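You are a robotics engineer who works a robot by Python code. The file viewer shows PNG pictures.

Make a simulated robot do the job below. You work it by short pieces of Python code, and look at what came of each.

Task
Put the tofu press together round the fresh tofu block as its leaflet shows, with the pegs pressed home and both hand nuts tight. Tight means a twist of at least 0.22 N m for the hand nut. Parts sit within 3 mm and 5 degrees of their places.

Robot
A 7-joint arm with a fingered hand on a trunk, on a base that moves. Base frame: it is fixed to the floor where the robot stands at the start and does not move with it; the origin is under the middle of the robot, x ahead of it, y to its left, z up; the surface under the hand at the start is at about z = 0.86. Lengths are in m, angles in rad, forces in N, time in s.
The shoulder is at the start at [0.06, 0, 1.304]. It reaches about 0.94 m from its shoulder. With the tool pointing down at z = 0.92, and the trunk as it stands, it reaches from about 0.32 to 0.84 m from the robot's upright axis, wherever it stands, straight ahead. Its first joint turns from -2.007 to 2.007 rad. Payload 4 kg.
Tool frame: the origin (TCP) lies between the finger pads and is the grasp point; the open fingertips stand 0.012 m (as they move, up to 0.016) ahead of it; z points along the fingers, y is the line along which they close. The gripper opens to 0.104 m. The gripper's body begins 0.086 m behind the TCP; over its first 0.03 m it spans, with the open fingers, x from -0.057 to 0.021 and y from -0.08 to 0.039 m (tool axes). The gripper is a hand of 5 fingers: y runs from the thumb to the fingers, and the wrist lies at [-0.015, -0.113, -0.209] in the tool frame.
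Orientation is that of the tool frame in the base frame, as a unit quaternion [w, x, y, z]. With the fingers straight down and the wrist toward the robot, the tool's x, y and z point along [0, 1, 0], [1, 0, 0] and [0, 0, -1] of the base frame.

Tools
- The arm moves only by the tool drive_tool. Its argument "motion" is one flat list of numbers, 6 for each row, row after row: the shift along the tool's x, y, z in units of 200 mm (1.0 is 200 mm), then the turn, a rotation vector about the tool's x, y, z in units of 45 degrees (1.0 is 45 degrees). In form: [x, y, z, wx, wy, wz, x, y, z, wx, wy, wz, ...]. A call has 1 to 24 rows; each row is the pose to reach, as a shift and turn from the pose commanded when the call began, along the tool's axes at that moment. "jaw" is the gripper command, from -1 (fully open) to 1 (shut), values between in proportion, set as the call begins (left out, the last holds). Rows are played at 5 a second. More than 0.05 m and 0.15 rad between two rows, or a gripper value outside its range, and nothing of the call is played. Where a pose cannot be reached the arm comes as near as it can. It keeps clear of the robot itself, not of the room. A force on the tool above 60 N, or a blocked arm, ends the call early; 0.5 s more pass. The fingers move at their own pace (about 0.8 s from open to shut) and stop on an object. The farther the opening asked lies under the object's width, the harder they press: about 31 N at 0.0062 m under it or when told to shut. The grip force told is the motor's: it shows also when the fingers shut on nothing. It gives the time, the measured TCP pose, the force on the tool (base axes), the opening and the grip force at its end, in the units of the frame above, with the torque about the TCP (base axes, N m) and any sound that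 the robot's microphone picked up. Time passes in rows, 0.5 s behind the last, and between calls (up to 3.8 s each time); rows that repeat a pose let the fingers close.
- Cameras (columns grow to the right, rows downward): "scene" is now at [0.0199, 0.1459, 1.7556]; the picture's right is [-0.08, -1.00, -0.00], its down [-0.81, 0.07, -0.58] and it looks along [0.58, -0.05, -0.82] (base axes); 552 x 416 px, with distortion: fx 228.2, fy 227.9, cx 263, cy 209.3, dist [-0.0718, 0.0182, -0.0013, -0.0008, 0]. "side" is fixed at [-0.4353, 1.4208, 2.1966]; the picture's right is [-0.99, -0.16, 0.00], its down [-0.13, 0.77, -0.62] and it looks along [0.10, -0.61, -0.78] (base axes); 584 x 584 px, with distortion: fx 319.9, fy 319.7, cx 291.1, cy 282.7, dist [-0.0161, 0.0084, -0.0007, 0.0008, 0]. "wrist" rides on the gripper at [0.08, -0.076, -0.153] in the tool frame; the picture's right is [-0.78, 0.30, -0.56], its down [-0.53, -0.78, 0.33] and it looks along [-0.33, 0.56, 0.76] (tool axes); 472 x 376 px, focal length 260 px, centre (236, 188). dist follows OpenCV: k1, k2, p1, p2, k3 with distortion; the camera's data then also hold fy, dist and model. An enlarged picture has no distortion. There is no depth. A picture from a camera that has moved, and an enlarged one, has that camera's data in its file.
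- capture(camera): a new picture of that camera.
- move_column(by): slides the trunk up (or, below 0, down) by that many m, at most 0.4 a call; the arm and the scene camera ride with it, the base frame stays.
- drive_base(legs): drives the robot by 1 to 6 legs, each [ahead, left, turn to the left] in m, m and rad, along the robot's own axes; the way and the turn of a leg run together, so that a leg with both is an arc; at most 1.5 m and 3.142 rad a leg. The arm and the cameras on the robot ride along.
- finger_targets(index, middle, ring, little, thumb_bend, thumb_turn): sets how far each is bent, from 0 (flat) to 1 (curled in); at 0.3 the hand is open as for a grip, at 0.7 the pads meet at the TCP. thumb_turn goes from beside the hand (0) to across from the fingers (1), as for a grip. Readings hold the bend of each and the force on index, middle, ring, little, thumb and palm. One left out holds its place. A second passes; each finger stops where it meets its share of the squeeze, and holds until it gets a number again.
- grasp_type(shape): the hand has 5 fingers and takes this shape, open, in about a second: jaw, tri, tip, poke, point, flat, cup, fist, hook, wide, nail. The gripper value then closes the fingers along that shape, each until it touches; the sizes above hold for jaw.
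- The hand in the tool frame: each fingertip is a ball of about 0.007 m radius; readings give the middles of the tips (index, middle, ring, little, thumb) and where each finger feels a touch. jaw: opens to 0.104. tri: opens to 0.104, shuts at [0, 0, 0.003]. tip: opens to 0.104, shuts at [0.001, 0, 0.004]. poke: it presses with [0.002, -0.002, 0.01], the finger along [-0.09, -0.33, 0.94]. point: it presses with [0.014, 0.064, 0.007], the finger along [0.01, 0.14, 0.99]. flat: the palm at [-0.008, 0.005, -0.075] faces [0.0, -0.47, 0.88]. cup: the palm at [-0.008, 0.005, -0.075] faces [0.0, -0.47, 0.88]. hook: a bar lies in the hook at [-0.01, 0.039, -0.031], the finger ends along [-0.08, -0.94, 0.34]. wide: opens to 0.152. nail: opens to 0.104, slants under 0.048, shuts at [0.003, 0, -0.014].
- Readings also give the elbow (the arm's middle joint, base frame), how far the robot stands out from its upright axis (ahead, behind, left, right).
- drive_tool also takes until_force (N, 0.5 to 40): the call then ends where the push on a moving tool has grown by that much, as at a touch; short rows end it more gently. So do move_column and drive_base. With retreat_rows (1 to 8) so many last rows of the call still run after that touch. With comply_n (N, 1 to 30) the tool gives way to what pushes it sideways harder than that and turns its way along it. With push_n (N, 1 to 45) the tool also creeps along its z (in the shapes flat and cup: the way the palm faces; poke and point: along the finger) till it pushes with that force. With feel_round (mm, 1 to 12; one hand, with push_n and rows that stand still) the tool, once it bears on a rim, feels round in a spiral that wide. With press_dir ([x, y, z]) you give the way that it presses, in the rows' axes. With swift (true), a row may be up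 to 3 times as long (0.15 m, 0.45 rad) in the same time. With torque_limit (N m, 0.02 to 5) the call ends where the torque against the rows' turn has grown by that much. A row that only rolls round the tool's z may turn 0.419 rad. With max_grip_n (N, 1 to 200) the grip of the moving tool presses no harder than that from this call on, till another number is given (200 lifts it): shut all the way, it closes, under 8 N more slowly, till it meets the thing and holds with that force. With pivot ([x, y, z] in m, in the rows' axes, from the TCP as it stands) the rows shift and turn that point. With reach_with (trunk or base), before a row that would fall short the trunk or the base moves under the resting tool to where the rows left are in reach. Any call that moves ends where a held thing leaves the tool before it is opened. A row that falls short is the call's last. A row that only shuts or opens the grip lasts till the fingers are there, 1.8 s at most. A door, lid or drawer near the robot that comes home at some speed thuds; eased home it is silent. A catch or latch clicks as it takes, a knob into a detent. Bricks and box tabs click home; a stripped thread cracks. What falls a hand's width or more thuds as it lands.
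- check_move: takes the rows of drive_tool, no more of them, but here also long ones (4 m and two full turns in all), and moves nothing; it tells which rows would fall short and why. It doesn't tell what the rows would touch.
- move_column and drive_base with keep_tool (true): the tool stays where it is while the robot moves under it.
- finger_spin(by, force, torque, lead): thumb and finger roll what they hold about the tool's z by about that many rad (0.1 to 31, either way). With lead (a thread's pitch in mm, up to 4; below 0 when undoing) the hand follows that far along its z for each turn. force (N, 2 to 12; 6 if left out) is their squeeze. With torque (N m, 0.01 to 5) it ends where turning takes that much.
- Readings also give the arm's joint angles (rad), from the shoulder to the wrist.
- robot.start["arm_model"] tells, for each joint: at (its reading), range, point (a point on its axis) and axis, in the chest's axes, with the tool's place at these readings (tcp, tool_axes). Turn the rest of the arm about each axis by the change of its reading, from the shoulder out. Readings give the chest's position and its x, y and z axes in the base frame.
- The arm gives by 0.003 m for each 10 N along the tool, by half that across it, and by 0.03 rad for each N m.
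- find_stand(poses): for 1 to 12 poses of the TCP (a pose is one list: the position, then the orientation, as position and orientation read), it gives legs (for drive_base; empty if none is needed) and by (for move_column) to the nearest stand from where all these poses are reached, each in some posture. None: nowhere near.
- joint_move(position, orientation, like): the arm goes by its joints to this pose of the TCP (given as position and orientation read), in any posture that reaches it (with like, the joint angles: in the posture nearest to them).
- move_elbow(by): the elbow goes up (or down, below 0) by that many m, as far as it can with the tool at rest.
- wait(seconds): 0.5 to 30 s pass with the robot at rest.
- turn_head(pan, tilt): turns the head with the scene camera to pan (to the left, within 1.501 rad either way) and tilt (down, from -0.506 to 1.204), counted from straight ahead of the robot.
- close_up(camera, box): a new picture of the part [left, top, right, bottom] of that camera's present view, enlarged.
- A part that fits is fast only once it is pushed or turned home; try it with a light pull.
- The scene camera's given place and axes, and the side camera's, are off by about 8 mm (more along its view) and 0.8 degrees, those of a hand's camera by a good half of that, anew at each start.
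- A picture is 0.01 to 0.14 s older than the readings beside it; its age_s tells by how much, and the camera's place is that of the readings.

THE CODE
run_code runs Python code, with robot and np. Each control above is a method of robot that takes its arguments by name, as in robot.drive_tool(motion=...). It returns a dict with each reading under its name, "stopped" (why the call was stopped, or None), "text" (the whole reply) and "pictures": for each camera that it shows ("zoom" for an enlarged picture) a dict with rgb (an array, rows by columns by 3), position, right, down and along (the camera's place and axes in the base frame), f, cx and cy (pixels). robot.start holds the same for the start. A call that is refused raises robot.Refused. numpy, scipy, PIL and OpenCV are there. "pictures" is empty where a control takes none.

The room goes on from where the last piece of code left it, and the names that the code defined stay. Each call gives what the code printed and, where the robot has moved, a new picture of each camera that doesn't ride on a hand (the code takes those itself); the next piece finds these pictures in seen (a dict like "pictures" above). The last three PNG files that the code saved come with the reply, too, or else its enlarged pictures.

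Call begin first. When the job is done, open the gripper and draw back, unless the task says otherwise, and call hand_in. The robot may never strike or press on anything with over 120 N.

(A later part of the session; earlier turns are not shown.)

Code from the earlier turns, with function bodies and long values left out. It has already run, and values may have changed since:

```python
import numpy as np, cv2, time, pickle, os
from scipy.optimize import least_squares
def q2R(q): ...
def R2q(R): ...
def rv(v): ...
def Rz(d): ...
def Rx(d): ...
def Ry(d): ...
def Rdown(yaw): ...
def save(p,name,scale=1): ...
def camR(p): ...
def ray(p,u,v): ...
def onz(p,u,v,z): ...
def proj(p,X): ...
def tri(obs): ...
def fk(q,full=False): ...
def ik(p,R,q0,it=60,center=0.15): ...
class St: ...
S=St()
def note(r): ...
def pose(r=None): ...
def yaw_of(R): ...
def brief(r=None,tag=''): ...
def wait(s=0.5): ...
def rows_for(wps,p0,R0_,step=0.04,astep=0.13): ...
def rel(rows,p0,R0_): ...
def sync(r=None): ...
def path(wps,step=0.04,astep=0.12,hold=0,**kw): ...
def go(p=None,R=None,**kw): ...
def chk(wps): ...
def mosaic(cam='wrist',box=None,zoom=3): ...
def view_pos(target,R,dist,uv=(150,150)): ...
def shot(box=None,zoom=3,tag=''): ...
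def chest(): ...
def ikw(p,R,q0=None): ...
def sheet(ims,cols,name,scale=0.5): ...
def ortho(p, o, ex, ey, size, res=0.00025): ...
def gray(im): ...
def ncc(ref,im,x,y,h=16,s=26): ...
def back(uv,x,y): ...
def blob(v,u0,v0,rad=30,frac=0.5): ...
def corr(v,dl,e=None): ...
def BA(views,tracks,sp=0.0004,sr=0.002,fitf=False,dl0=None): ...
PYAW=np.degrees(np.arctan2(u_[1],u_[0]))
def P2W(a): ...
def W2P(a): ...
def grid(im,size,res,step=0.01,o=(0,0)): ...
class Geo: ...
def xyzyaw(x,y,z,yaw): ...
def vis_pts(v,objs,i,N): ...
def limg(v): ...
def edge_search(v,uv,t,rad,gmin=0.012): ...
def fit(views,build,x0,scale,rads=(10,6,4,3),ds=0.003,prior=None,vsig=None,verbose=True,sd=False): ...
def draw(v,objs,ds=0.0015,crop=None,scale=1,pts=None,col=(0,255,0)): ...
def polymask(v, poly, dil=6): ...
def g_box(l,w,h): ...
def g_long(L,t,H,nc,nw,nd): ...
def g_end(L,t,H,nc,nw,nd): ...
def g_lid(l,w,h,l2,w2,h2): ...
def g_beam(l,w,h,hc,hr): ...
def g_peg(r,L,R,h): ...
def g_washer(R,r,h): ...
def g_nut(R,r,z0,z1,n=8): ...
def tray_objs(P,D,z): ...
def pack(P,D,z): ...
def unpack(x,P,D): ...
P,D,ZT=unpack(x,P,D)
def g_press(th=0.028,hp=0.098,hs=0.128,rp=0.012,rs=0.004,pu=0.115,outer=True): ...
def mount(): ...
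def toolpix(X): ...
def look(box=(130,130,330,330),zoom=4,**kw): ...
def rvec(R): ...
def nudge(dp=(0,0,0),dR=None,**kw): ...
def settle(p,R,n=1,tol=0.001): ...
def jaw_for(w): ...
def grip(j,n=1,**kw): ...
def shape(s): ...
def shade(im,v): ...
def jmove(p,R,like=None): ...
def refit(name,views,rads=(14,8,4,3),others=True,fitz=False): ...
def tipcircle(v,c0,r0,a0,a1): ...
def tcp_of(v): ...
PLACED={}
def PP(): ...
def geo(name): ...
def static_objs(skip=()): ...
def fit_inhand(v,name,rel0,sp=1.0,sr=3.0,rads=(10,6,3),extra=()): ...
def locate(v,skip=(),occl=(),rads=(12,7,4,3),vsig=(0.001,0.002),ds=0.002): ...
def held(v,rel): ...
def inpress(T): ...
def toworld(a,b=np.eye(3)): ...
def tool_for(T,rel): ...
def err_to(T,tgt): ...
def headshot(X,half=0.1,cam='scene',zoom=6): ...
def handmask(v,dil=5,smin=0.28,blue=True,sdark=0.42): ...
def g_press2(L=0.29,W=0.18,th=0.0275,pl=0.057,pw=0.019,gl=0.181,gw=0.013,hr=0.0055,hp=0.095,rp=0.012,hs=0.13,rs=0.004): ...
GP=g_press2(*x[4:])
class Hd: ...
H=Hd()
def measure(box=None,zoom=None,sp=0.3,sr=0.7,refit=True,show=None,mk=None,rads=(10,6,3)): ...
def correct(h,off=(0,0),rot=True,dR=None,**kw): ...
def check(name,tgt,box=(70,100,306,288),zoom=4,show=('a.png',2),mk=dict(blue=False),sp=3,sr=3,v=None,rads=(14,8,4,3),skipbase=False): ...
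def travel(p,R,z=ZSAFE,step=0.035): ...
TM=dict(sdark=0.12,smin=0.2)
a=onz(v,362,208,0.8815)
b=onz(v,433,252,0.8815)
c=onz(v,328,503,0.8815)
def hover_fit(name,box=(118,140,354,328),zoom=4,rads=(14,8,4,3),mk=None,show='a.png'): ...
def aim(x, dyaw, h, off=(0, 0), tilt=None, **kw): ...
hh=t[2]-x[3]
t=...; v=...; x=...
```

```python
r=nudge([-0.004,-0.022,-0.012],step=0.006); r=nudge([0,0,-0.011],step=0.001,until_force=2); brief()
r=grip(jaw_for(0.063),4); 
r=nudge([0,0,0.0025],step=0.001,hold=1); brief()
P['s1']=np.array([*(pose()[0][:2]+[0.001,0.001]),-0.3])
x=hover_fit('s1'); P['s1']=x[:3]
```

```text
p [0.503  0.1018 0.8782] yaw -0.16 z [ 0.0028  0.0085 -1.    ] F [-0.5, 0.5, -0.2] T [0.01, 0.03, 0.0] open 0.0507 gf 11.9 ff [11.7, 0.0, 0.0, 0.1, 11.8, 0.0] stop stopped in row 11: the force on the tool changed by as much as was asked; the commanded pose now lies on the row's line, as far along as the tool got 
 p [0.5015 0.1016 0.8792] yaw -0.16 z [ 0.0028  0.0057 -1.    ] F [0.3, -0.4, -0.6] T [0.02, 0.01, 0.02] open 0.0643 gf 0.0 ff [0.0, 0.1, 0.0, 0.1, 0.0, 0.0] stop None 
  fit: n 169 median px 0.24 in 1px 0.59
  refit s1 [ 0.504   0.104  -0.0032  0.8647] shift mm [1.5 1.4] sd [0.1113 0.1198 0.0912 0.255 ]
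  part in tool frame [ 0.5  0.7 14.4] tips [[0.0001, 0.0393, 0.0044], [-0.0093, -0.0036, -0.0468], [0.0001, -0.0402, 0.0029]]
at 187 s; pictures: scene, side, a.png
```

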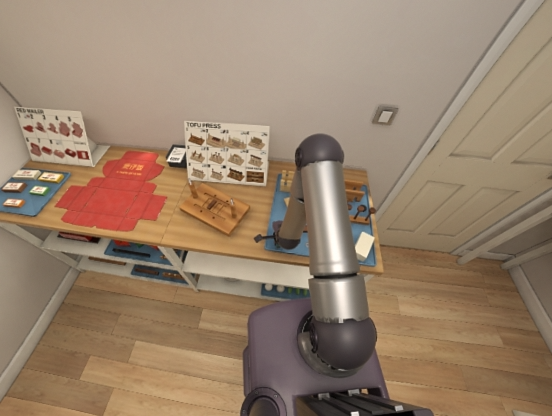

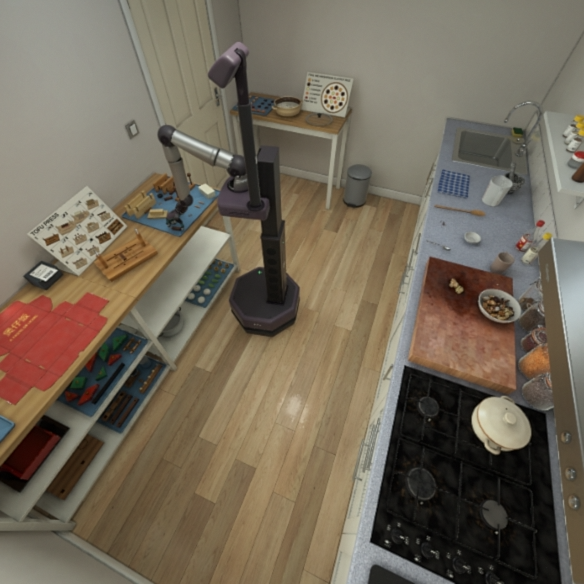

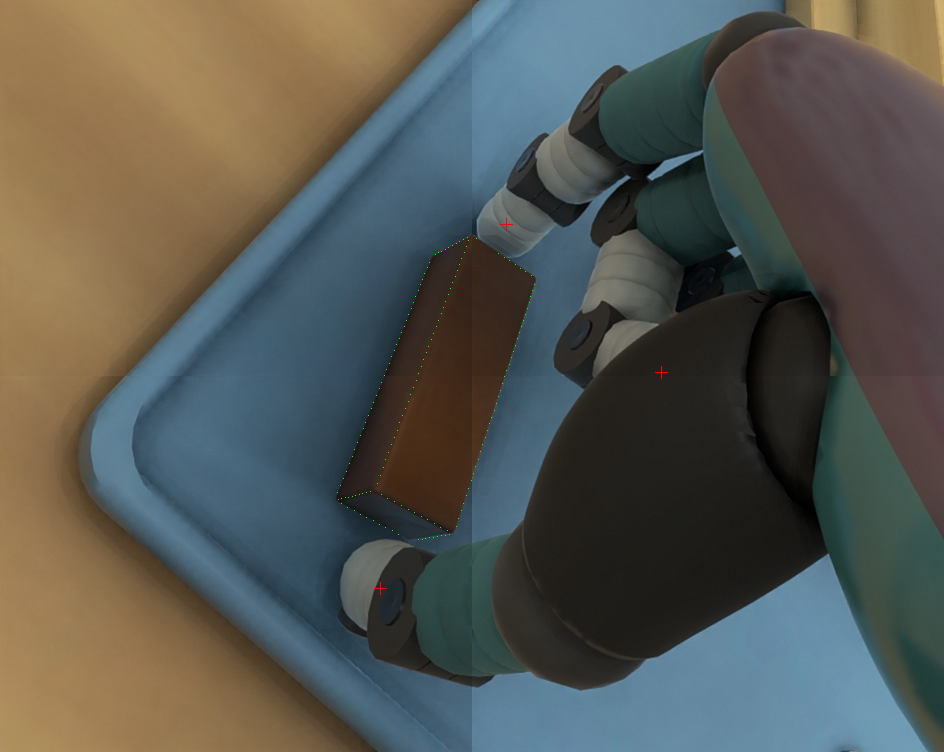

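```python
def close_lift(name,F=12,lift=0.02,n=8,box=(118,140,354,328),zoom=4,show='c.png',sp=0.5,sr=5,sc=2.5,mk=None):
    r=grip(1,n,max_grip_n=F); brief(); print(r['fingertips'])
    P[name]=H.x[:3]
    x=hover_fit(name,box=box,zoom=zoom,show=None,mk=mk); t,Rt=tcp_of(H.v); rel0=(Rt.T@(np.array([x[0],x[1],x[3]])-t),Rt.T@Rz(x[2]))
    r=nudge([0,0,lift],step=0.004,hold=8); brief()
    v=look(box,zoom,**(mk or TM)); rel=fit_inhand(v,name,rel0,sp=sp,sr=sr); print(rel)
    save(draw(v,[(geo(name),held(v,rel))],crop=[0],scale=sc),show); H.v=v; H.rel=rel; H.name=name; H.rel0=rel0
    return rel
REL=close_lift('s1')
assert S.last['gripper_force']>8 and abs(REL[0][2]-0.014)<0.002
H.tgt=(np.array([0.0435,0,-0.006]),Rz(-90))
pt,Rt_=tool_for(toworld(H.tgt[0]+[0,0,0.016],H.tgt[1]),REL); print(pt,yaw_of(Rt_),Rt_[:,2])
travel(pt,Rt_); brief(); print(S.last['joint angles'])
r=go(pt+[0,0,0.02],Rt_,step=0.02,until_force=5); r=go(pt,Rt_,step=0.004,hold=1); brief(); print(r['joint angles'])
H.box=(70,150,306,338)
e=measure(show=('a.png',2.5))
```

```text
p [0.5014 0.1012 0.8797] yaw -0.16 z [ 0.0028  0.0057 -1.    ] F [0.05, -0.04, 0.09] T [0.0, 0.0, -0.01] open 0.05 gf 11.9 ff [11.5, 0.0, 0.1, 0.0, 11.5, 0.0] stop None 
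[[0.0001, 0.0318, 0.0043], [-0.0085, -0.0033, -0.0585], [-0.0253, -0.005, -0.0648], [-0.0374, -0.0053, -0.0692], [-0.0006, -0.0339, 0.0023]]
  fit: n 125 median px 0.21 in 1px 0.70
  refit s1 [0.5032 0.104  0.3699 0.8646] shift mm [-0.8 -0. ] sd [0.2252 0.1523 0.0991 0.3236]
  part in tool frame [ 0.9 -0.1 15. ] tips [[0.0001, 0.0318, 0.0043], [-0.0085, -0.0033, -0.0585], [-0.0006, -0.0339, 0.0023]]
 p [0.5028 0.1023 0.8995] yaw -0.16 z [ 0.0028  0.0057 -1.    ] F [-0.17, 0.04, -0.25] T [0.02, -0.01, -0.01] open 0.05 gf 12.3 ff [11.5, 0.1, 0.0, 0.1, 11.5, 0.0] stop None 
  fit: n 188 median px 0.13 in 1px 0.87
  in hand change mm [-0.22  0.16  0.68] deg [-1.12  0.84 -0.47] sd [0.16 0.11 0.26 0.26 0.27 0.12]
(array([ 0.0011, -0.0003,  0.0143]), array([[-0.0026,  0.9997,  0.0257],
       [ 0.9999,  0.0021,  0.0161],
       [ 0.0161,  0.0257, -0.9995]]))
[0.7141 0.4157 0.9152] -34.04757973564338 [ 0.0277  0.0123 -0.9995]
 p [0.7158 0.4149 1.0902] yaw -33.96 z [ 0.0274  0.0123 -0.9995] F [0.5, -0.1, 0.4] T [-0.02, -0.01, -0.01] open 0.0491 gf 11.9 ff [11.3, 0.0, 0.0, 0.0, 11.3, 0.1] stop None 
[-0.922, 1.499, -1.29, 0.552, 0.709, 1.131, 1.148]
 p [0.7144 0.4164 0.9122] yaw -34.06 z [ 0.0275  0.0078 -0.9996] F [0.0, 1.2, -0.3] T [0.01, 0.03, -0.02] open 0.0491 gf 12.4 ff [11.2, 0.0, 0.1, 0.1, 11.3, 0.1] stop None 
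[-0.705, 1.82, -1.283, 0.094, 0.621, 1.108, 1.468]
  fit: n 453 median px 0.39 in 1px 0.85
  view corr [[ 1.13  0.39  0.4  -1.1  -0.12 -0.38]]
  fit: n 194 median px 0.31 in 1px 0.89
  in hand change mm [-0.05  0.14  0.31] deg [ 0.24  0.52 -0.23] sd [0.08 0.14 0.22 0.22 0.25 0.11]
  PART err mm [ 2.67  0.37 12.66] deg [ 0.48  0.36 -0.23] | tcp [0.7154 0.418  0.9116] cmd [0.7141 0.4157 0.9152]
at 206 s; pictures: scene, side, c.png, a.png
```

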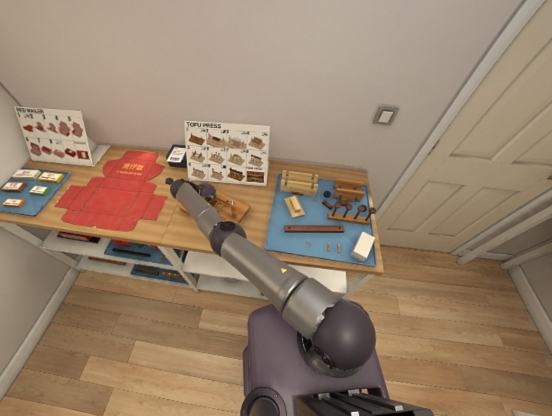

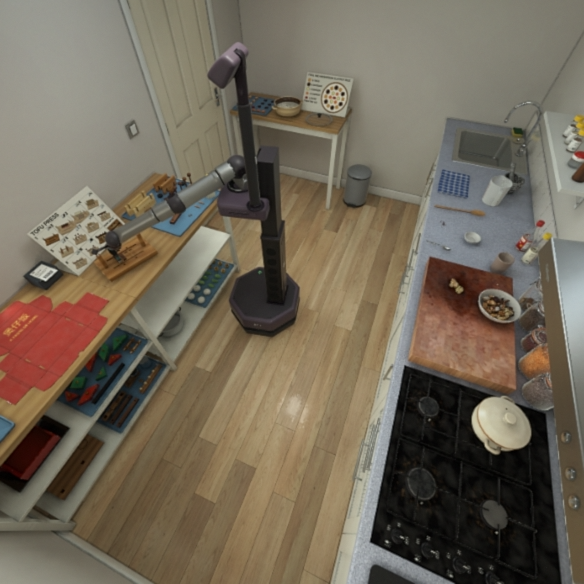

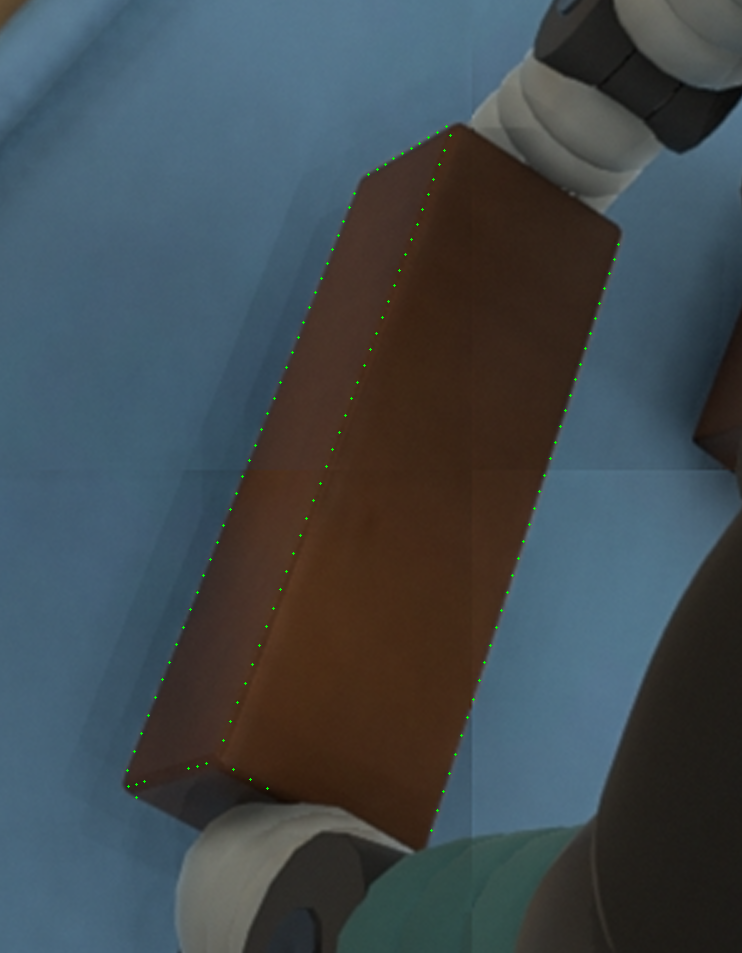

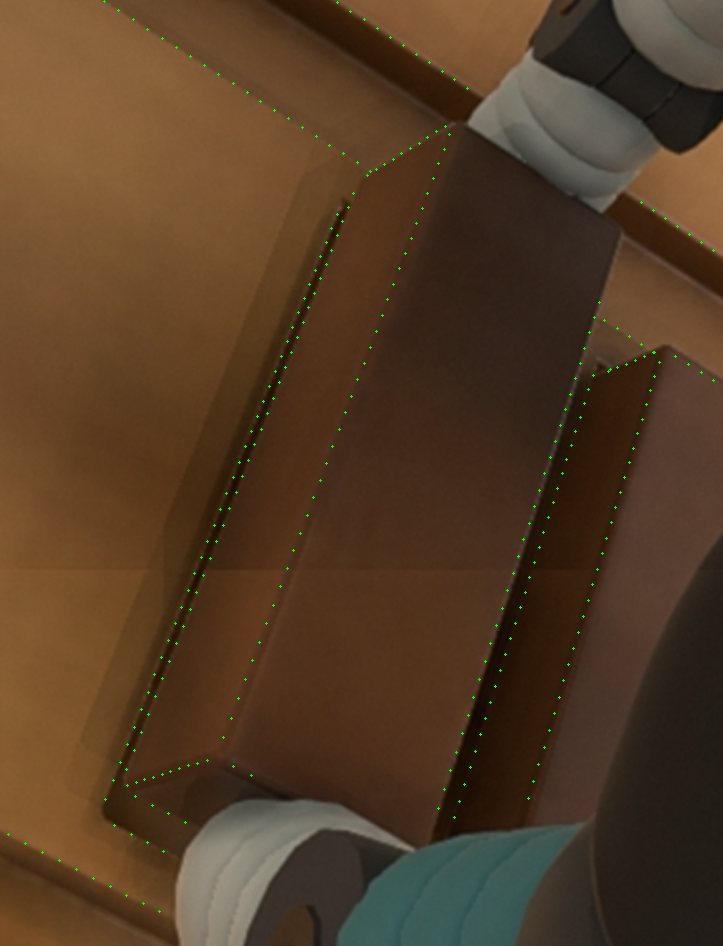

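```python
src=open('/workdir/lib4.py').read()
src=src.replace("if good.any(): M.append((k,i,idx[good],q[good],n[good],np.minimum(1,gm[good]/0.05)))",
"""w=np.minimum(1,gm/0.05)
                if inner!=1 and i==0: w=w*np.where(is_sil(v,objs[i],N[i])[idx],1,inner)
                if good.any(): M.append((k,i,idx[good],q[good],n[good],w[good]))""").replace("verbose=True,sd=False):","verbose=True,sd=False,inner=1):")
src+='''
def is_sil(v,ob,N):
    g,(p,R)=ob; cam=(np.array(v['position'])-p)@R; P_,T=g.sample(cam,N); d=P_-cam; d/=np.linalg.norm(d,axis=1)[:,None]
    n=np.cross(d,T); n/=np.linalg.norm(n,axis=1)[:,None]+1e-12
    return ~(g.hides(cam,P_+n*0.0005+d*0.2,0)&g.hides(cam,P_-n*0.0005+d*0.2,0))
'''
open('/workdir/lib4.py','w').write(src); exec(src)
src=open('/workdir/lib8.py').read().replace("prior=[sp]*3+[sr]*3)","prior=[sp]*3+[sr]*3,inner=0.3)").replace("PLACED={}","PLACED=globals().get('PLACED',{})")
open('/workdir/lib8.py','w').write(src); exec(src)
r=nudge([0,0,0.03],step=0.01); brief()
r=note(robot.drive_base(legs=[[0.05,0.2,0.0]],keep_tool=True)); brief(); print(r['joint angles'],r['chest position'],r['robot x, y, heading']); sync()
pt,Rt_=tool_for(toworld(H.tgt[0]+[0,0,0.02],H.tgt[1]),REL)
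r=go(pt,Rt_,step=0.004,hold=1); brief()
H.rel=H.rel0
e=measure(show=('a.png',2.5),sp=1,sr=0.5); print(H.rel)
```

```text
p [0.7142 0.4154 0.9436] yaw -34.06 z [ 0.0293  0.0088 -0.9995] F [0.6, -0.5, -0.2] T [0.01, -0.02, 0.0] open 0.0493 gf 12.1 ff [11.2, 0.1, 0.0, 0.0, 11.3, 0.1] stop None 
 p [0.7128 0.4151 0.9436] yaw -34.22 z [ 0.0257  0.0113 -0.9996] F [-0.1, -0.5, -0.8] T [-0.01, -0.04, 0.03] open 0.0489 gf 11.4 ff [11.2, 0.1, 0.1, 0.0, 11.2, 0.1] stop None 
[-0.988, 1.478, -1.004, 1.346, 0.895, 0.44, 0.67] [0.0606, 0.2556, 1.2946] [0.0553, 0.2513, -0.004]
 p [0.7148 0.4152 0.9186] yaw -34.06 z [ 0.0275  0.0078 -0.9996] F [-0.7, 0.5, 0.2] T [0.0, 0.03, -0.02] open 0.0489 gf 11.8 ff [11.3, 0.1, 0.0, 0.0, 11.3, 0.0] stop None 
  fit: n 458 median px 0.36 in 1px 0.89
  view corr [[ 1.1   0.98 -0.33 -0.62 -0.17  0.14]]
  fit: n 193 median px 0.42 in 1px 0.63
  in hand change mm [0.19 0.54 1.18] deg [ 0.3  -0.17 -0.41] sd [0.09 0.19 0.33 0.32 0.42 0.18]
  PART err mm [ 3.26  0.07 19.33] deg [-0.85 -1.22 -0.05] | tcp [0.7156 0.4182 0.918 ] cmd [0.7141 0.4157 0.9192]
(array([ 0.0015, -0.0002,  0.0138]), array([[-0.0015,  1.    ,  0.0004],
       [ 1.    ,  0.0015,  0.0016],
       [ 0.0016,  0.0004, -1.    ]]))
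at 215 s; pictures: scene, side, a.png
```

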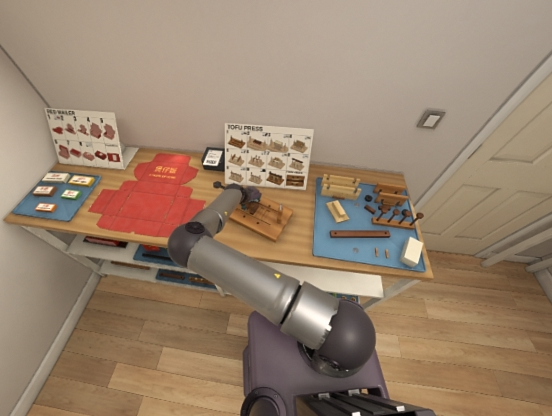

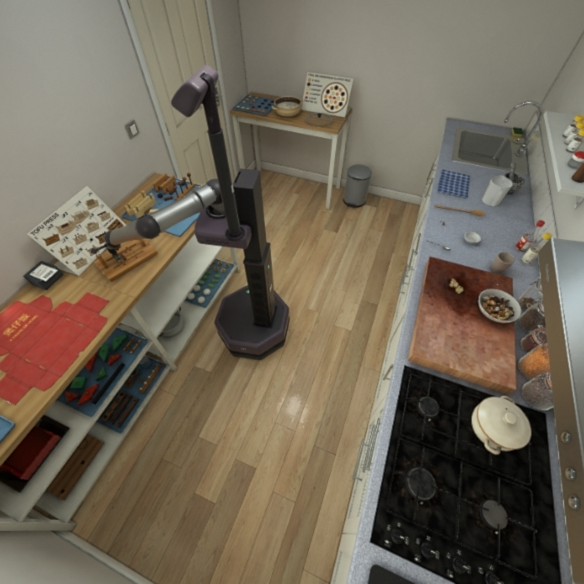

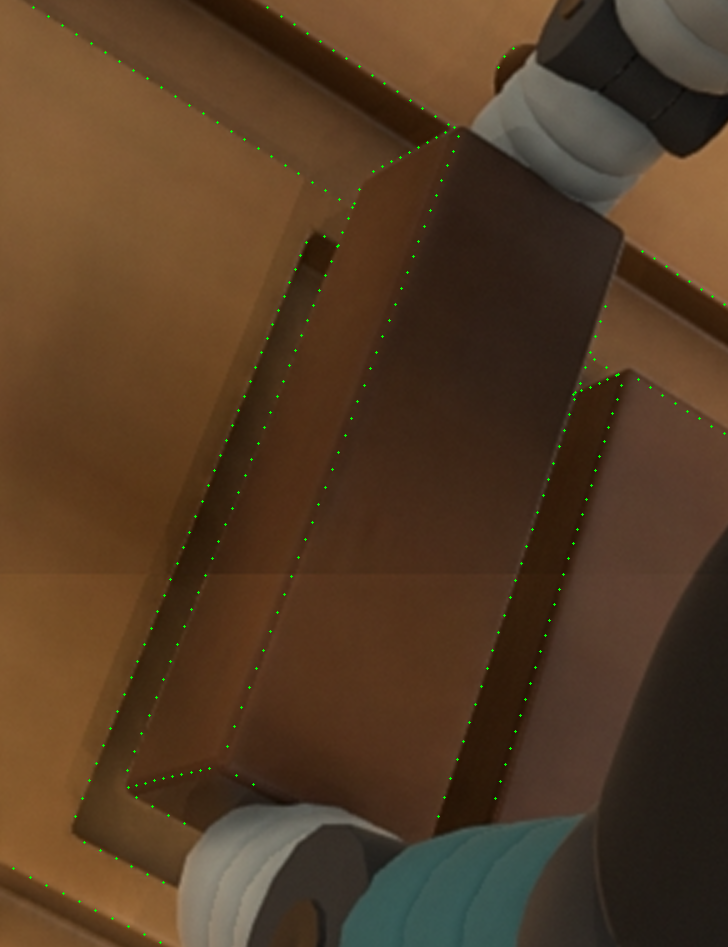

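```python
lib13=r'''
import io,contextlib
def quiet(f,*a,**k):
    b=io.StringIO()
    with contextlib.redirect_stdout(b): r=f(*a,**k)
    for l in b.getvalue().splitlines():
        if 'fit: n' not in l and 'view corr' not in l: print(l)
        elif 'fit: n' in l and float(l.split()[-1])<0.55: print(l)
    return r
def servo(hs,tol=0.3,atol=0.35,nmax=6,hmin=None,off=(0,0),**kw):
    for h in hs[:-1]:
        correct(h,off); e=quiet(measure,refit=False,**kw)
    for i in range(nmax):
        correct(hs[-1],off,rot=np.abs(H.e[1]).max()>atol*0.6); e=quiet(measure,refit=False,**kw)
        if np.abs(e[0][:2]-np.array(off)*1000).max()<tol and abs(e[1][2])<atol: return True
    return False
'''
open('/workdir/lib13.py','w').write(lib13); exec(lib13)
ok=servo([0.013,0.0082],tol=0.3,atol=0.4); print(ok)
if ok:
    r=nudge([0,0,-0.008],step=0.0007,until_force=2.5); brief()
    e=quiet(measure,refit=False,show=('a.png',2.5))
```

```text
PART err mm [ 0.55 -0.04 13.89] deg [-0.12 -0.14 -0.08] | tcp [0.7144 0.416  0.9126] cmd [0.7127 0.4131 0.9129]
  PART err mm [ 0.09 -0.07  8.64] deg [ 0.02 -0.14 -0.04] | tcp [0.7142 0.4156 0.9074] cmd [0.7123 0.4127 0.9072]
True
 p [0.7128 0.4127 0.9013] yaw -34.05 z [ 0.0045  0.0001 -1.    ] F [0.8, -0.2, 1.4] T [-0.01, -0.02, -0.01] open 0.0489 gf 12.2 ff [12.2, 0.0, 0.0, 0.1, 11.9, 0.0] stop stopped in row 11: the force on the tool changed by as much as was asked; the commanded pose now lies on the row's line, as far along as the tool got 
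  PART err mm [-0.13  0.09  2.96] deg [-0.11 -0.1  -0.02] | tcp [0.714  0.4155 0.9017] cmd [0.7128 0.4127 0.9013]
at 220 s; pictures: scene, side, a.png
```

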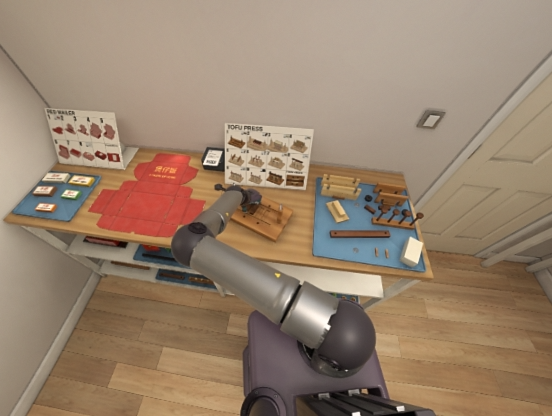

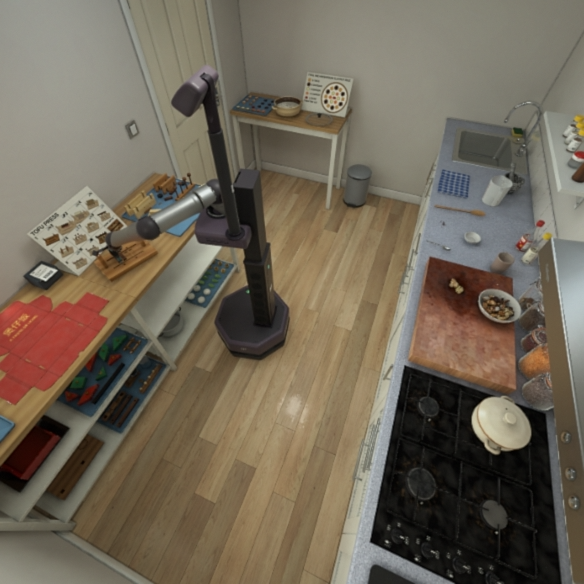

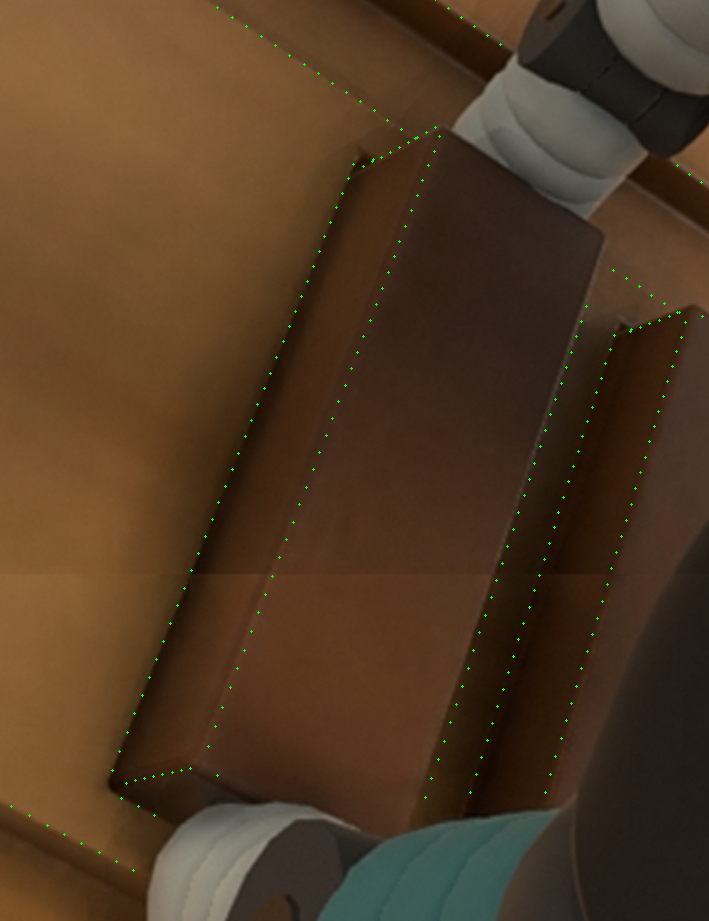

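```python
r=grip(jaw_for(0.063),5); brief()
r=nudge([0,0,0.035],step=0.006,hold=1); brief()
res=quiet(check,'s1',H.tgt,box=(70,150,306,338),rads=(5,3),sp=1,sr=1,show=('a.png',2.5))
```

```text
p [0.7139 0.4132 0.9025] yaw -34.05 z [ 0.0045  0.0001 -1.    ] F [0.15, 0.11, 0.29] T [-0.01, -0.01, -0.03] open 0.0643 gf 0.2 ff [0.0, 0.1, 0.0, 0.0, 0.0, 0.0] stop None 
 p [0.7141 0.413  0.9369] yaw -34.05 z [ 0.0045  0.0001 -1.    ] F [0.6, -0.2, -0.4] T [-0.01, -0.02, 0.03] open 0.0643 gf 0.0 ff [0.0, 0.0, 0.0, 0.1, 0.0, 0.0] stop None 
  CHECK s1 mm [-0.58 -0.93 -0.9 ] deg [-0.27 -0.67  0.05] sd [0.1  0.35 0.46 0.49 0.32 0.17]
at 223 s; pictures: scene, side, a.png
```

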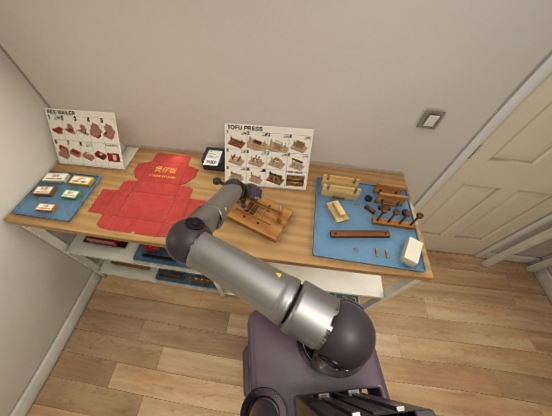

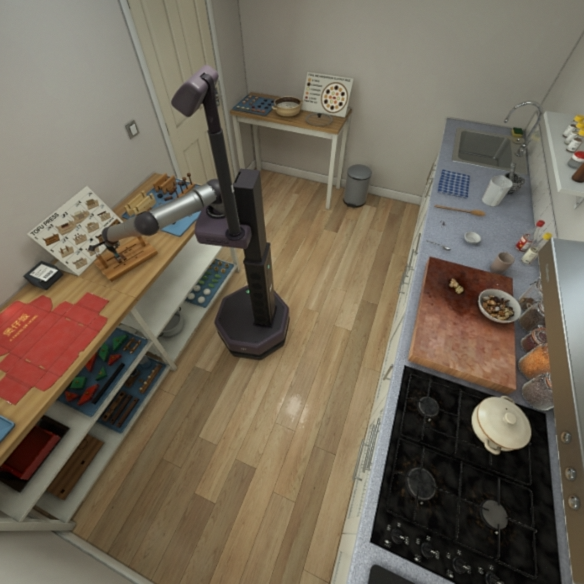

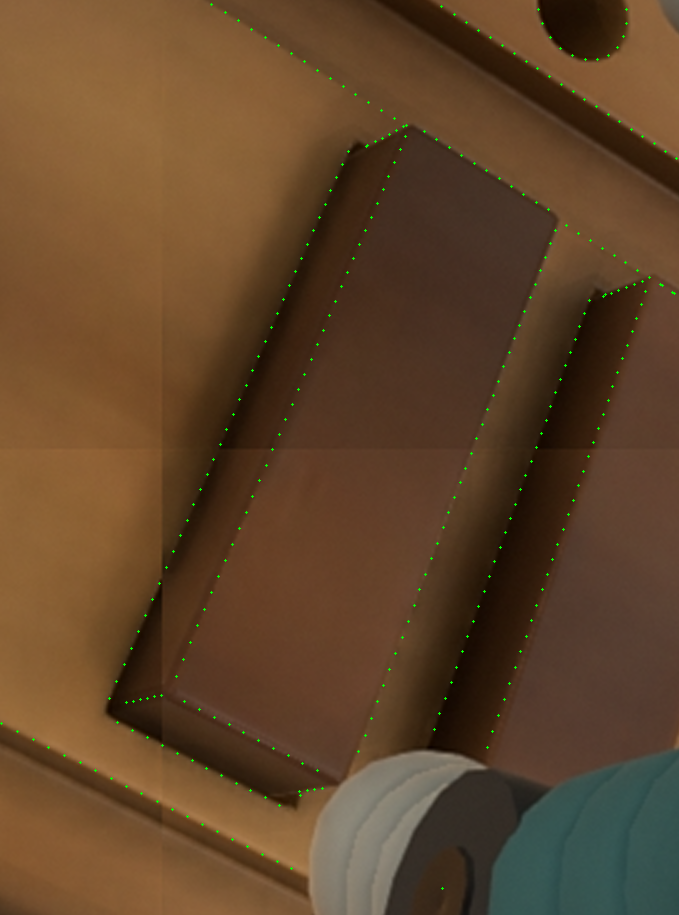

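```python
PLACED['s1']=H.tgt; P.pop('s1')
r=go([S.cp[0],S.cp[1],1.12],step=0.03)
SIDE=robot.capture(camera='side')['pictures']['side']
# calibrate the side camera against the press
h=headshot(toworld([0,0,0])[0],cam='side'); save(draw(h,static_objs(),scale=1.5),'a.png')
Xh=np.array([0.52,0.30,1.22]); d=np.array(SIDE['position'])-(Xh+[0,0,0.06]); d/=np.linalg.norm(d)
zt=np.array([0,0,-1.])+d*d[2]; zt/=np.linalg.norm(zt)
RX=np.c_[d,np.cross(zt,d),zt]; RY=np.c_[np.cross(-d,zt),-d,zt]
print(ikw(Xh,RX),ikw(Xh,RY)); print(chk([(Xh,RY),(Xh,RX)]))
```

```text
(array([ 0.3804,  0.4272,  0.1033,  1.8406,  0.8993,  1.1249, -1.3201]), np.float64(7.632783294297951e-17), np.float64(0.7414062753542852)) (array([-0.8361,  0.4213, -0.9596,  1.8136,  0.3278,  1.0343,  0.6278]), np.float64(8.121767085755589e-17), np.float64(0.7354112332136663))
every row is in reach
fingertips at the last pose, as now bent (base frame): [[0.549, 0.326, 1.217], [0.538, 0.272, 1.256], [0.548, 0.257, 1.254], [0.556, 0.245, 1.254], [0.489, 0.275, 1.218]]
at 225 s; pictures: scene, side, a.png
```

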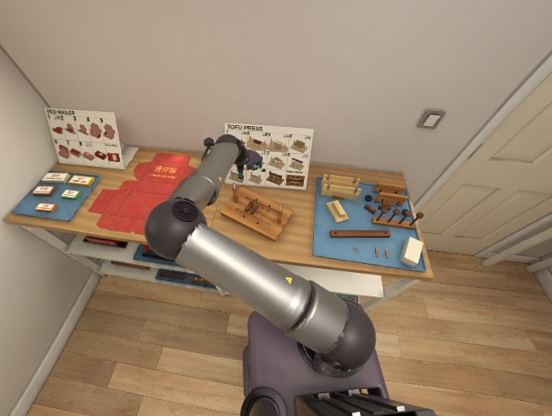

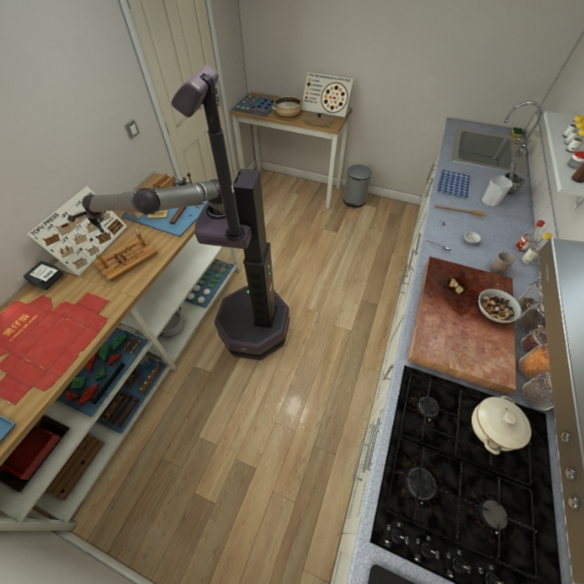

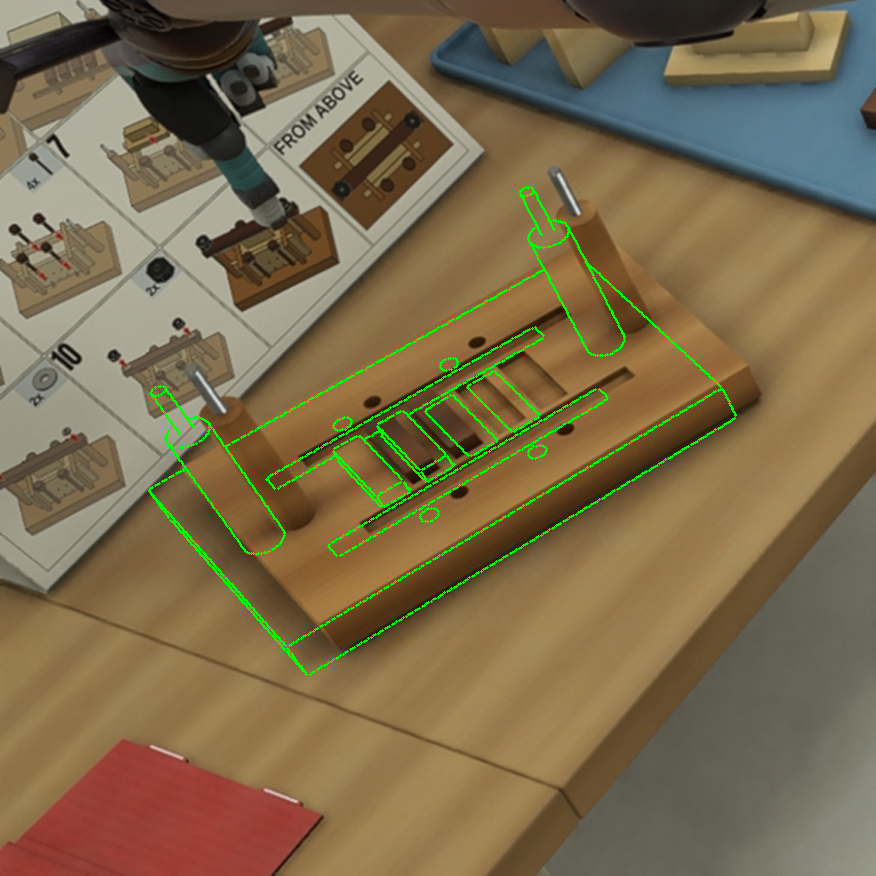

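```python
def cal_ext(h,X,uv):
    s=least_squares(lambda x:np.r_[(proj(corr(h,x),X)-uv).ravel(),x[:3]/0.008*0.3,x[3:]/0.014*0.3],np.zeros(6),x_scale=0.001); return s.x
Xo=np.array([toworld([u,v_,0])[0] for u,v_ in[(0.036,-0.055),(-0.036,-0.055),(0.036,0.055),(-0.036,0.055)]])
DS=cal_ext(h,Xo,(np.array([(373,402),(477,342),(459,492),(565,429)])+0.5)/1.5-0.5); print(DS)
ob=static_objs()+tray_objs({k:P[k] for k in('lid','l1')},D,ZT)
DS,_=DS,None
def sideshot(X,zoom=6):
    p=corr({**SIDE,'tcp':None},DS); c=proj(p,X)[0]; w=584/zoom; x0=np.clip(c[0]-w/2,0,584-w); y0=np.clip(c[1]-w/2,0,584-w)
    z=dict(robot.close_up(camera='side',box=[x0,y0,x0+w,y0+w])['pictures']['zoom']); z['cx']-=0.5; z['cy']-=0.5; z['tcp']=(np.array(X,float),np.eye(3))
    return corr(z,DS)
HANDPICS={}
def handpic(which):
    p,R=pose(); z=sideshot(p+R@[0,-0.02,-0.08]); ft=np.array(S.last['fingertips'])
    if which=='x': ex_,c0,k=R[:,1],np.array([0,-0.03,-0.08]),1
    else: ex_,c0,k=R[:,0],np.array([0,0,-0.08]),0
    im=ortho(z,p+R@c0,ex_,-R[:,2],(0.22,0.22),0.0004)[0]; im=np.clip((im/255.)**0.7*290,0,255).astype(np.uint8)
    im=grid(im,(0.22,0.22),0.0004,0.02,(c0[k],0.08)).copy()
    for f in ft: cv2.drawMarker(im,(int((f[k]-c0[k])/0.0004+275),int((f[2]-c0[2])/0.0004+275)),(255,0,0),cv2.MARKER_CROSS,8,1)
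    return im
ims=[]
for which,R in (('y',RY),('x',RX)):
    r=go(Xh,R,hold=2); brief()
    for shp,w in (('tip',0.064),('tri',0.022),('jaw',0.022)):
        shape(shp); grip(jaw_for(w),6,max_grip_n=200); HANDPICS[which,shp]=handpic(which); ims.append(HANDPICS[which,shp])
sheet(ims,3,'a.png',1)
```

```text
[ 0.0047  0.0007 -0.0051 -0.0092 -0.0095  0.0025]
 p [0.5214 0.2981 1.2168] yaw -49.17 z [-0.3443  0.3952 -0.8516] F [-0.54, -0.24, -0.05] T [0.02, -0.01, -0.02] open 0.0643 gf 0.1 ff [0.0, 0.1, 0.0, 0.1, 0.0, 0.0] stop None 
 p [0.5209 0.3009 1.2225] yaw 40.57 z [-0.3458  0.4026 -0.8475] F [0.13, 0.39, 0.57] T [-0.02, -0.01, 0.01] open 0.0216 gf 0.0 ff [0.1, 0.1, 0.0, 0.0, 0.0, 0.1] stop None
at 253 s; pictures: scene, side, a.png
```

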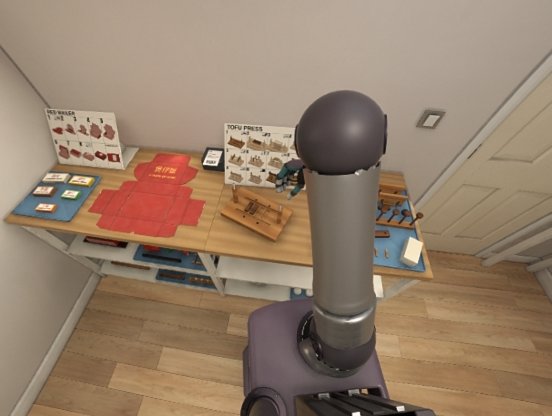

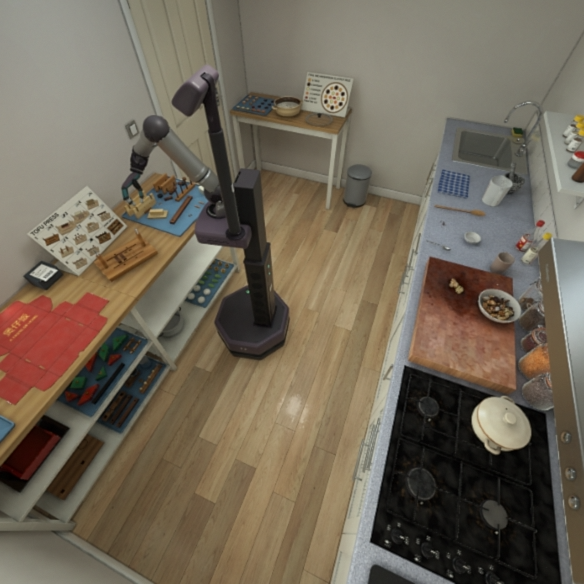

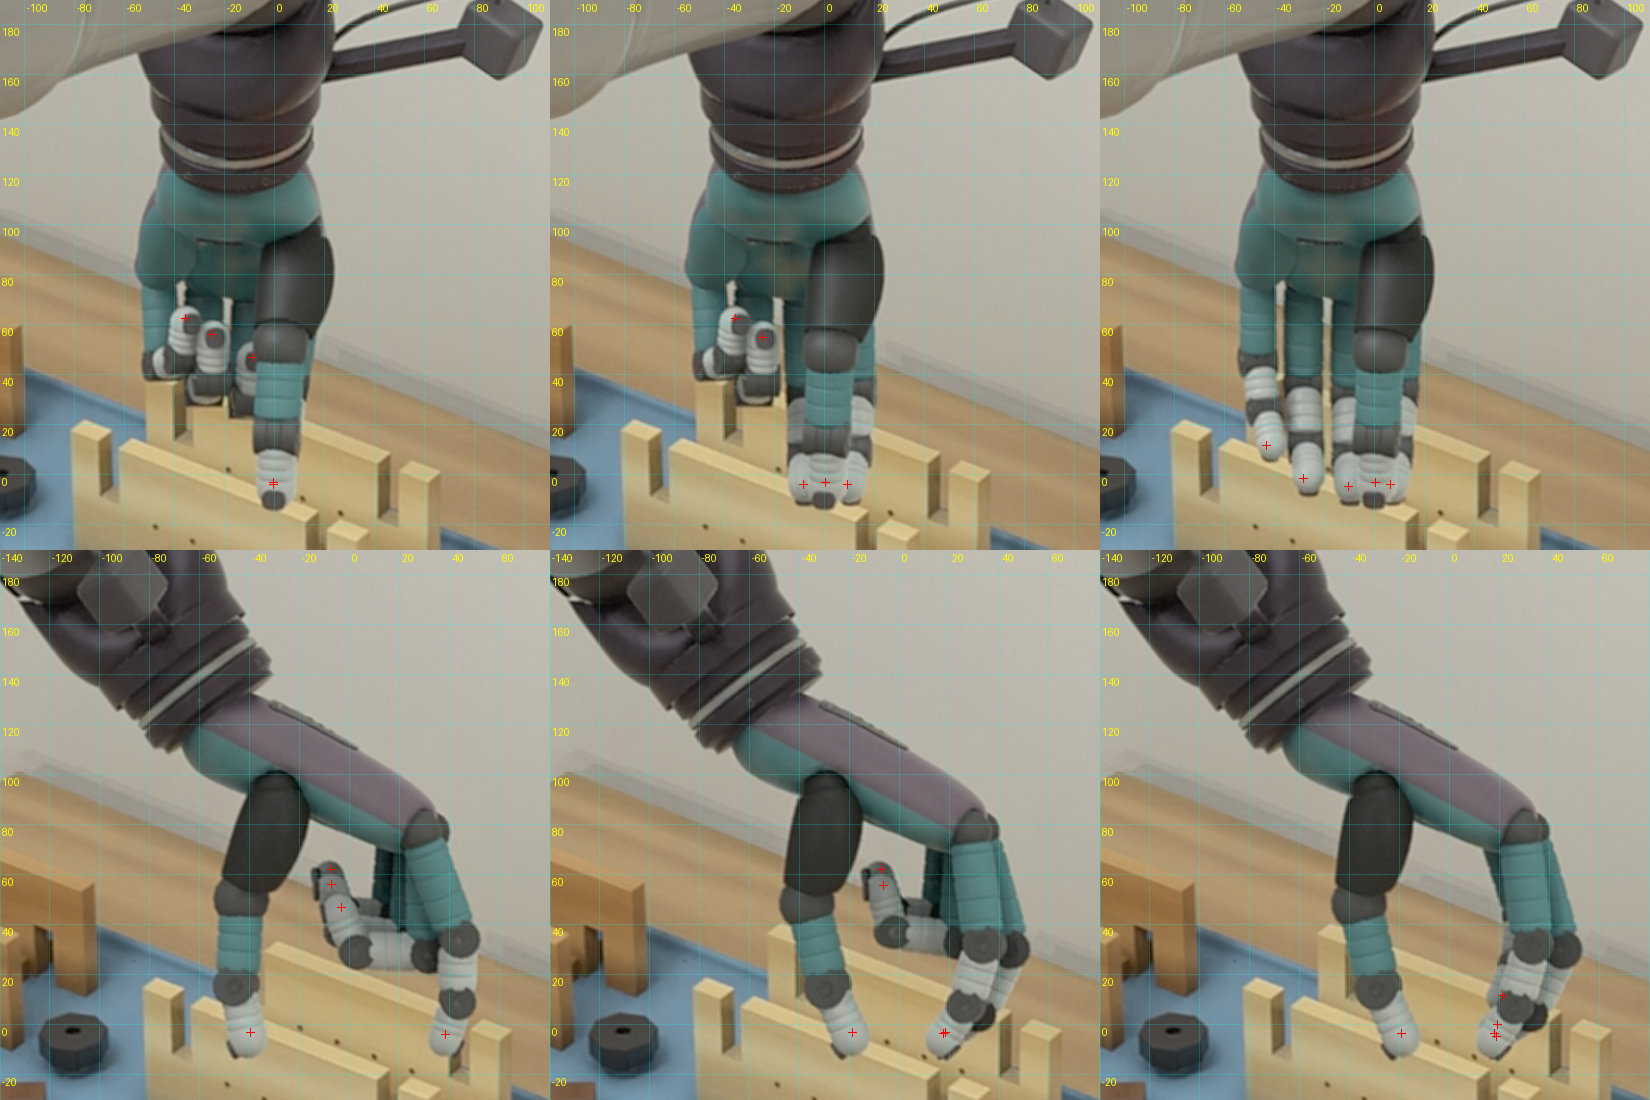

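```python
lib14=r'''
def hand_balls(shp,w):
    w=w*1000; k=(w-22)/42; L=lambda a,b:a+(b-a)*k; B=[]
    def cap(a,b,ra,rb,tag):
        a=np.array(a,float);b=np.array(b,float); n=max(2,int(np.linalg.norm(b-a)/6)+1)
        for t in np.linspace(0,1,n): B.append((*(a+(b-a)*t),ra+(rb-ra)*t,tag))
    def chain(P_,R_,tag):
        for i in range(len(P_)-1): cap(P_[i],P_[i+1],R_[i],R_[i+1],tag)
    chain([(0,-(w/2+7.7),-3),(0.5,L(-30,-46),15),(2,L(-37,-43.5),49),(9,-31,72),(8,-29,88)],[8,10,11,15,14],0)
    B.append((0,-(w/2+12),-8,4,0))
    xi={'tip':0,'tri':8.5,'jaw':6}[shp]
    chain([(xi,w/2+7,-4),((xi*3+10)/4,L(26,43),L(7,9)),((xi+10)/2,L(33,44),L(32,34)),(10,30,78)],[7,8,9,10],1)
    if shp=='tip': chain([(-9,-4,47),(-10,3,29),(-10,30,28),(-9,31,80)],[7,8,9,10],2)
    else:
        xm=-9 if shp=='tri' else -11
        chain([(xm,w/2+7,-4),(xm,L(31,47),4),(xm,L(43,53),30),(-9,32,80)],[7,8,9,10],2)
    if shp=='jaw':
        chain([(-27,w/2+7,0),(-28,L(30,46),13),(-28,L(38,48),36),(-28,28,78)],[7,8,9,10],3)
        chain([(-42,w/2+9,12),(-45,L(28,43),27),(-46,L(30,40),45),(-47,20,80)],[7,7,8,9],4)
    else:
        chain([(-25,-7,55),(-27,-3,36),(-28,24,35),(-28,26,78)],[7,8,9,10],3)
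        chain([(-36,-8,62),(-40,-4,46),(-46,16,45),(-47,18,80)],[7,7,8,9],4)
    for x in(-43,-30,-17,-4,8): cap((x,22,84),(x*0.8-3,-52,116),13,15,5)
    cap((-15,-62,133),(-15,-113,209),33,42,6); cap((88,-88,175),(20,-75,163),22,8,7)
    B=np.array(B); B[:,2]*=-1; B[:,:4]/=1000; return B
def sdf(g,X):
    d=np.full(len(X),9.)
    for c,h in g.box:
        q=np.abs(X-c)-h; d=np.minimum(d,np.linalg.norm(np.maximum(q,0),axis=1)+np.minimum(q.max(1),0))
    for x,y,r,z0,z1 in g.cyl:
        q=np.c_[np.hypot(X[:,0]-x,X[:,1]-y)-r,np.abs(X[:,2]-(z0+z1)/2)-(z1-z0)/2]; d=np.minimum(d,np.linalg.norm(np.maximum(q,0),axis=1)+np.minimum(q.max(1),0))
    return d
HN=['thumb','index','middle','ring','little','palm','wrist','camera']
def clear(shp,w,p,R,objs,up=(0,),top=3):
    B=hand_balls(shp,w); out=[]
    for n,(g,(po,Ro)) in objs.items():
        best=(9,'')
        for u in up:
            d=sdf(g,(B[:,:3]@R.T+p+[0,0,u]-po)@Ro)-B[:,3]; i=d.argmin()
            if d[i]<best[0]: best=(d[i],HN[int(B[i,4])])
        out.append((round(float(best[0])*1000,1),n,best[1]))
    return sorted(out)[:top]
def tray_dict(skip=()): return {k:o for k,o in zip(P,tray_objs(P,D,ZT)) if k not in skip}
def press_dict(skip=()):
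    p,R=PP(); g=Geo(); g.cyl=GP.cyl; g0=Geo(); g0.box=GP.box
    d={'posts':(g,(p,R)),'base':(g0,(p,R))}; d.update({k:(geo(k),toworld(*PLACED[k])) for k in PLACED}); return {k:o for k,o in d.items() if k not in skip}
'''
open('/workdir/lib14.py','w').write(lib14); exec(lib14)
UP=np.arange(0,0.12,0.01)
for n in('s3','s4'):
    for dy in(0,180):
        for ty in(0,-10,10):
            R=Rdown(P[n][2]+dy)@Ry(ty); print(n,round(P[n][2]+dy),ty,clear('tip',0.064,np.array([*P[n][:2],ZT+0.014]),R,tray_dict((n,)),UP))
for u in(-0.0145,-0.0435):
    for ty in(0,-5,-10,10):
        print(u,ty,clear('tip',0.064,toworld([u,0,0.011])[0],Rdown(PYAW-90)@Ry(ty),press_dict(('base',)),UP))
```

```text
s3 39 0 [(8.3, 'e1', 'little'), (11.7, 'w2', 'index'), (12.1, 'p1', 'thumb')]
s3 39 -10 [(3.9, 'p1', 'thumb'), (12.1, 'w2', 'index'), (13.4, 'rack', 'thumb')]
s3 39 10 [(1.0, 'e1', 'little'), (11.3, 'w2', 'index'), (15.7, 'n1', 'ring')]
s3 219 0 [(9.6, 'p1', 'palm'), (9.6, 'w2', 'thumb'), (20.0, 'rack', 'index')]
s3 219 -10 [(8.7, 'w2', 'thumb'), (11.3, 'p1', 'palm'), (20.5, 'n1', 'thumb')]
s3 219 10 [(8.2, 'p1', 'middle'), (10.5, 'w2', 'thumb'), (17.6, 'rack', 'ring')]
s4 80 0 [(-10.2, 'e1', 'little'), (14.4, 's3', 'index'), (29.8, 'n2', 'thumb')]
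s4 80 -10 [(-10.8, 'e1', 'little'), (13.2, 's3', 'index'), (28.8, 'n2', 'thumb')]
s4 80 10 [(-12.5, 'e1', 'ring'), (15.7, 's3', 'index'), (30.8, 'n2', 'thumb')]
s4 260 0 [(11.6, 'e1', 'index'), (14.6, 's3', 'thumb'), (19.4, 'p2', 'palm')]
s4 260 -10 [(1.3, 'e1', 'index'), (15.6, 's3', 'thumb'), (27.1, 'n1', 'thumb')]
s4 260 10 [(3.0, 'p2', 'palm'), (7.4, 'p1', 'palm'), (13.4, 's3', 'thumb')]
-0.0145 0 [(15.5, 's2', 'thumb'), (34.3, 'posts', 'palm'), (42.2, 's1', 'index')]
-0.0145 -5 [(15.7, 's2', 'thumb'), (40.9, 'posts', 'little'), (41.5, 's1', 'index')]
-0.0145 -10 [(15.6, 's2', 'index'), (40.6, 's1', 'index'), (45.2, 'posts', 'little')]
-0.0145 10 [(15.0, 's2', 'thumb'), (18.1, 'posts', 'palm'), (42.1, 's1', 'thumb')]
-0.0435 0 [(6.5, 'posts', 'palm'), (42.2, 's2', 'index'), (69.9, 's1', 'index')]
-0.0435 -5 [(13.4, 'posts', 'little'), (41.5, 's2', 'index'), (68.9, 's1', 'index')]
-0.0435 -10 [(17.7, 'posts', 'little'), (40.6, 's2', 'index'), (67.3, 's1', 'index')]
-0.0435 10 [(-10.4, 'posts', 'palm'), (42.1, 's2', 'thumb'), (70.6, 's1', 'thumb')]
at 253 s; pictures: none, as the robot has not moved
```

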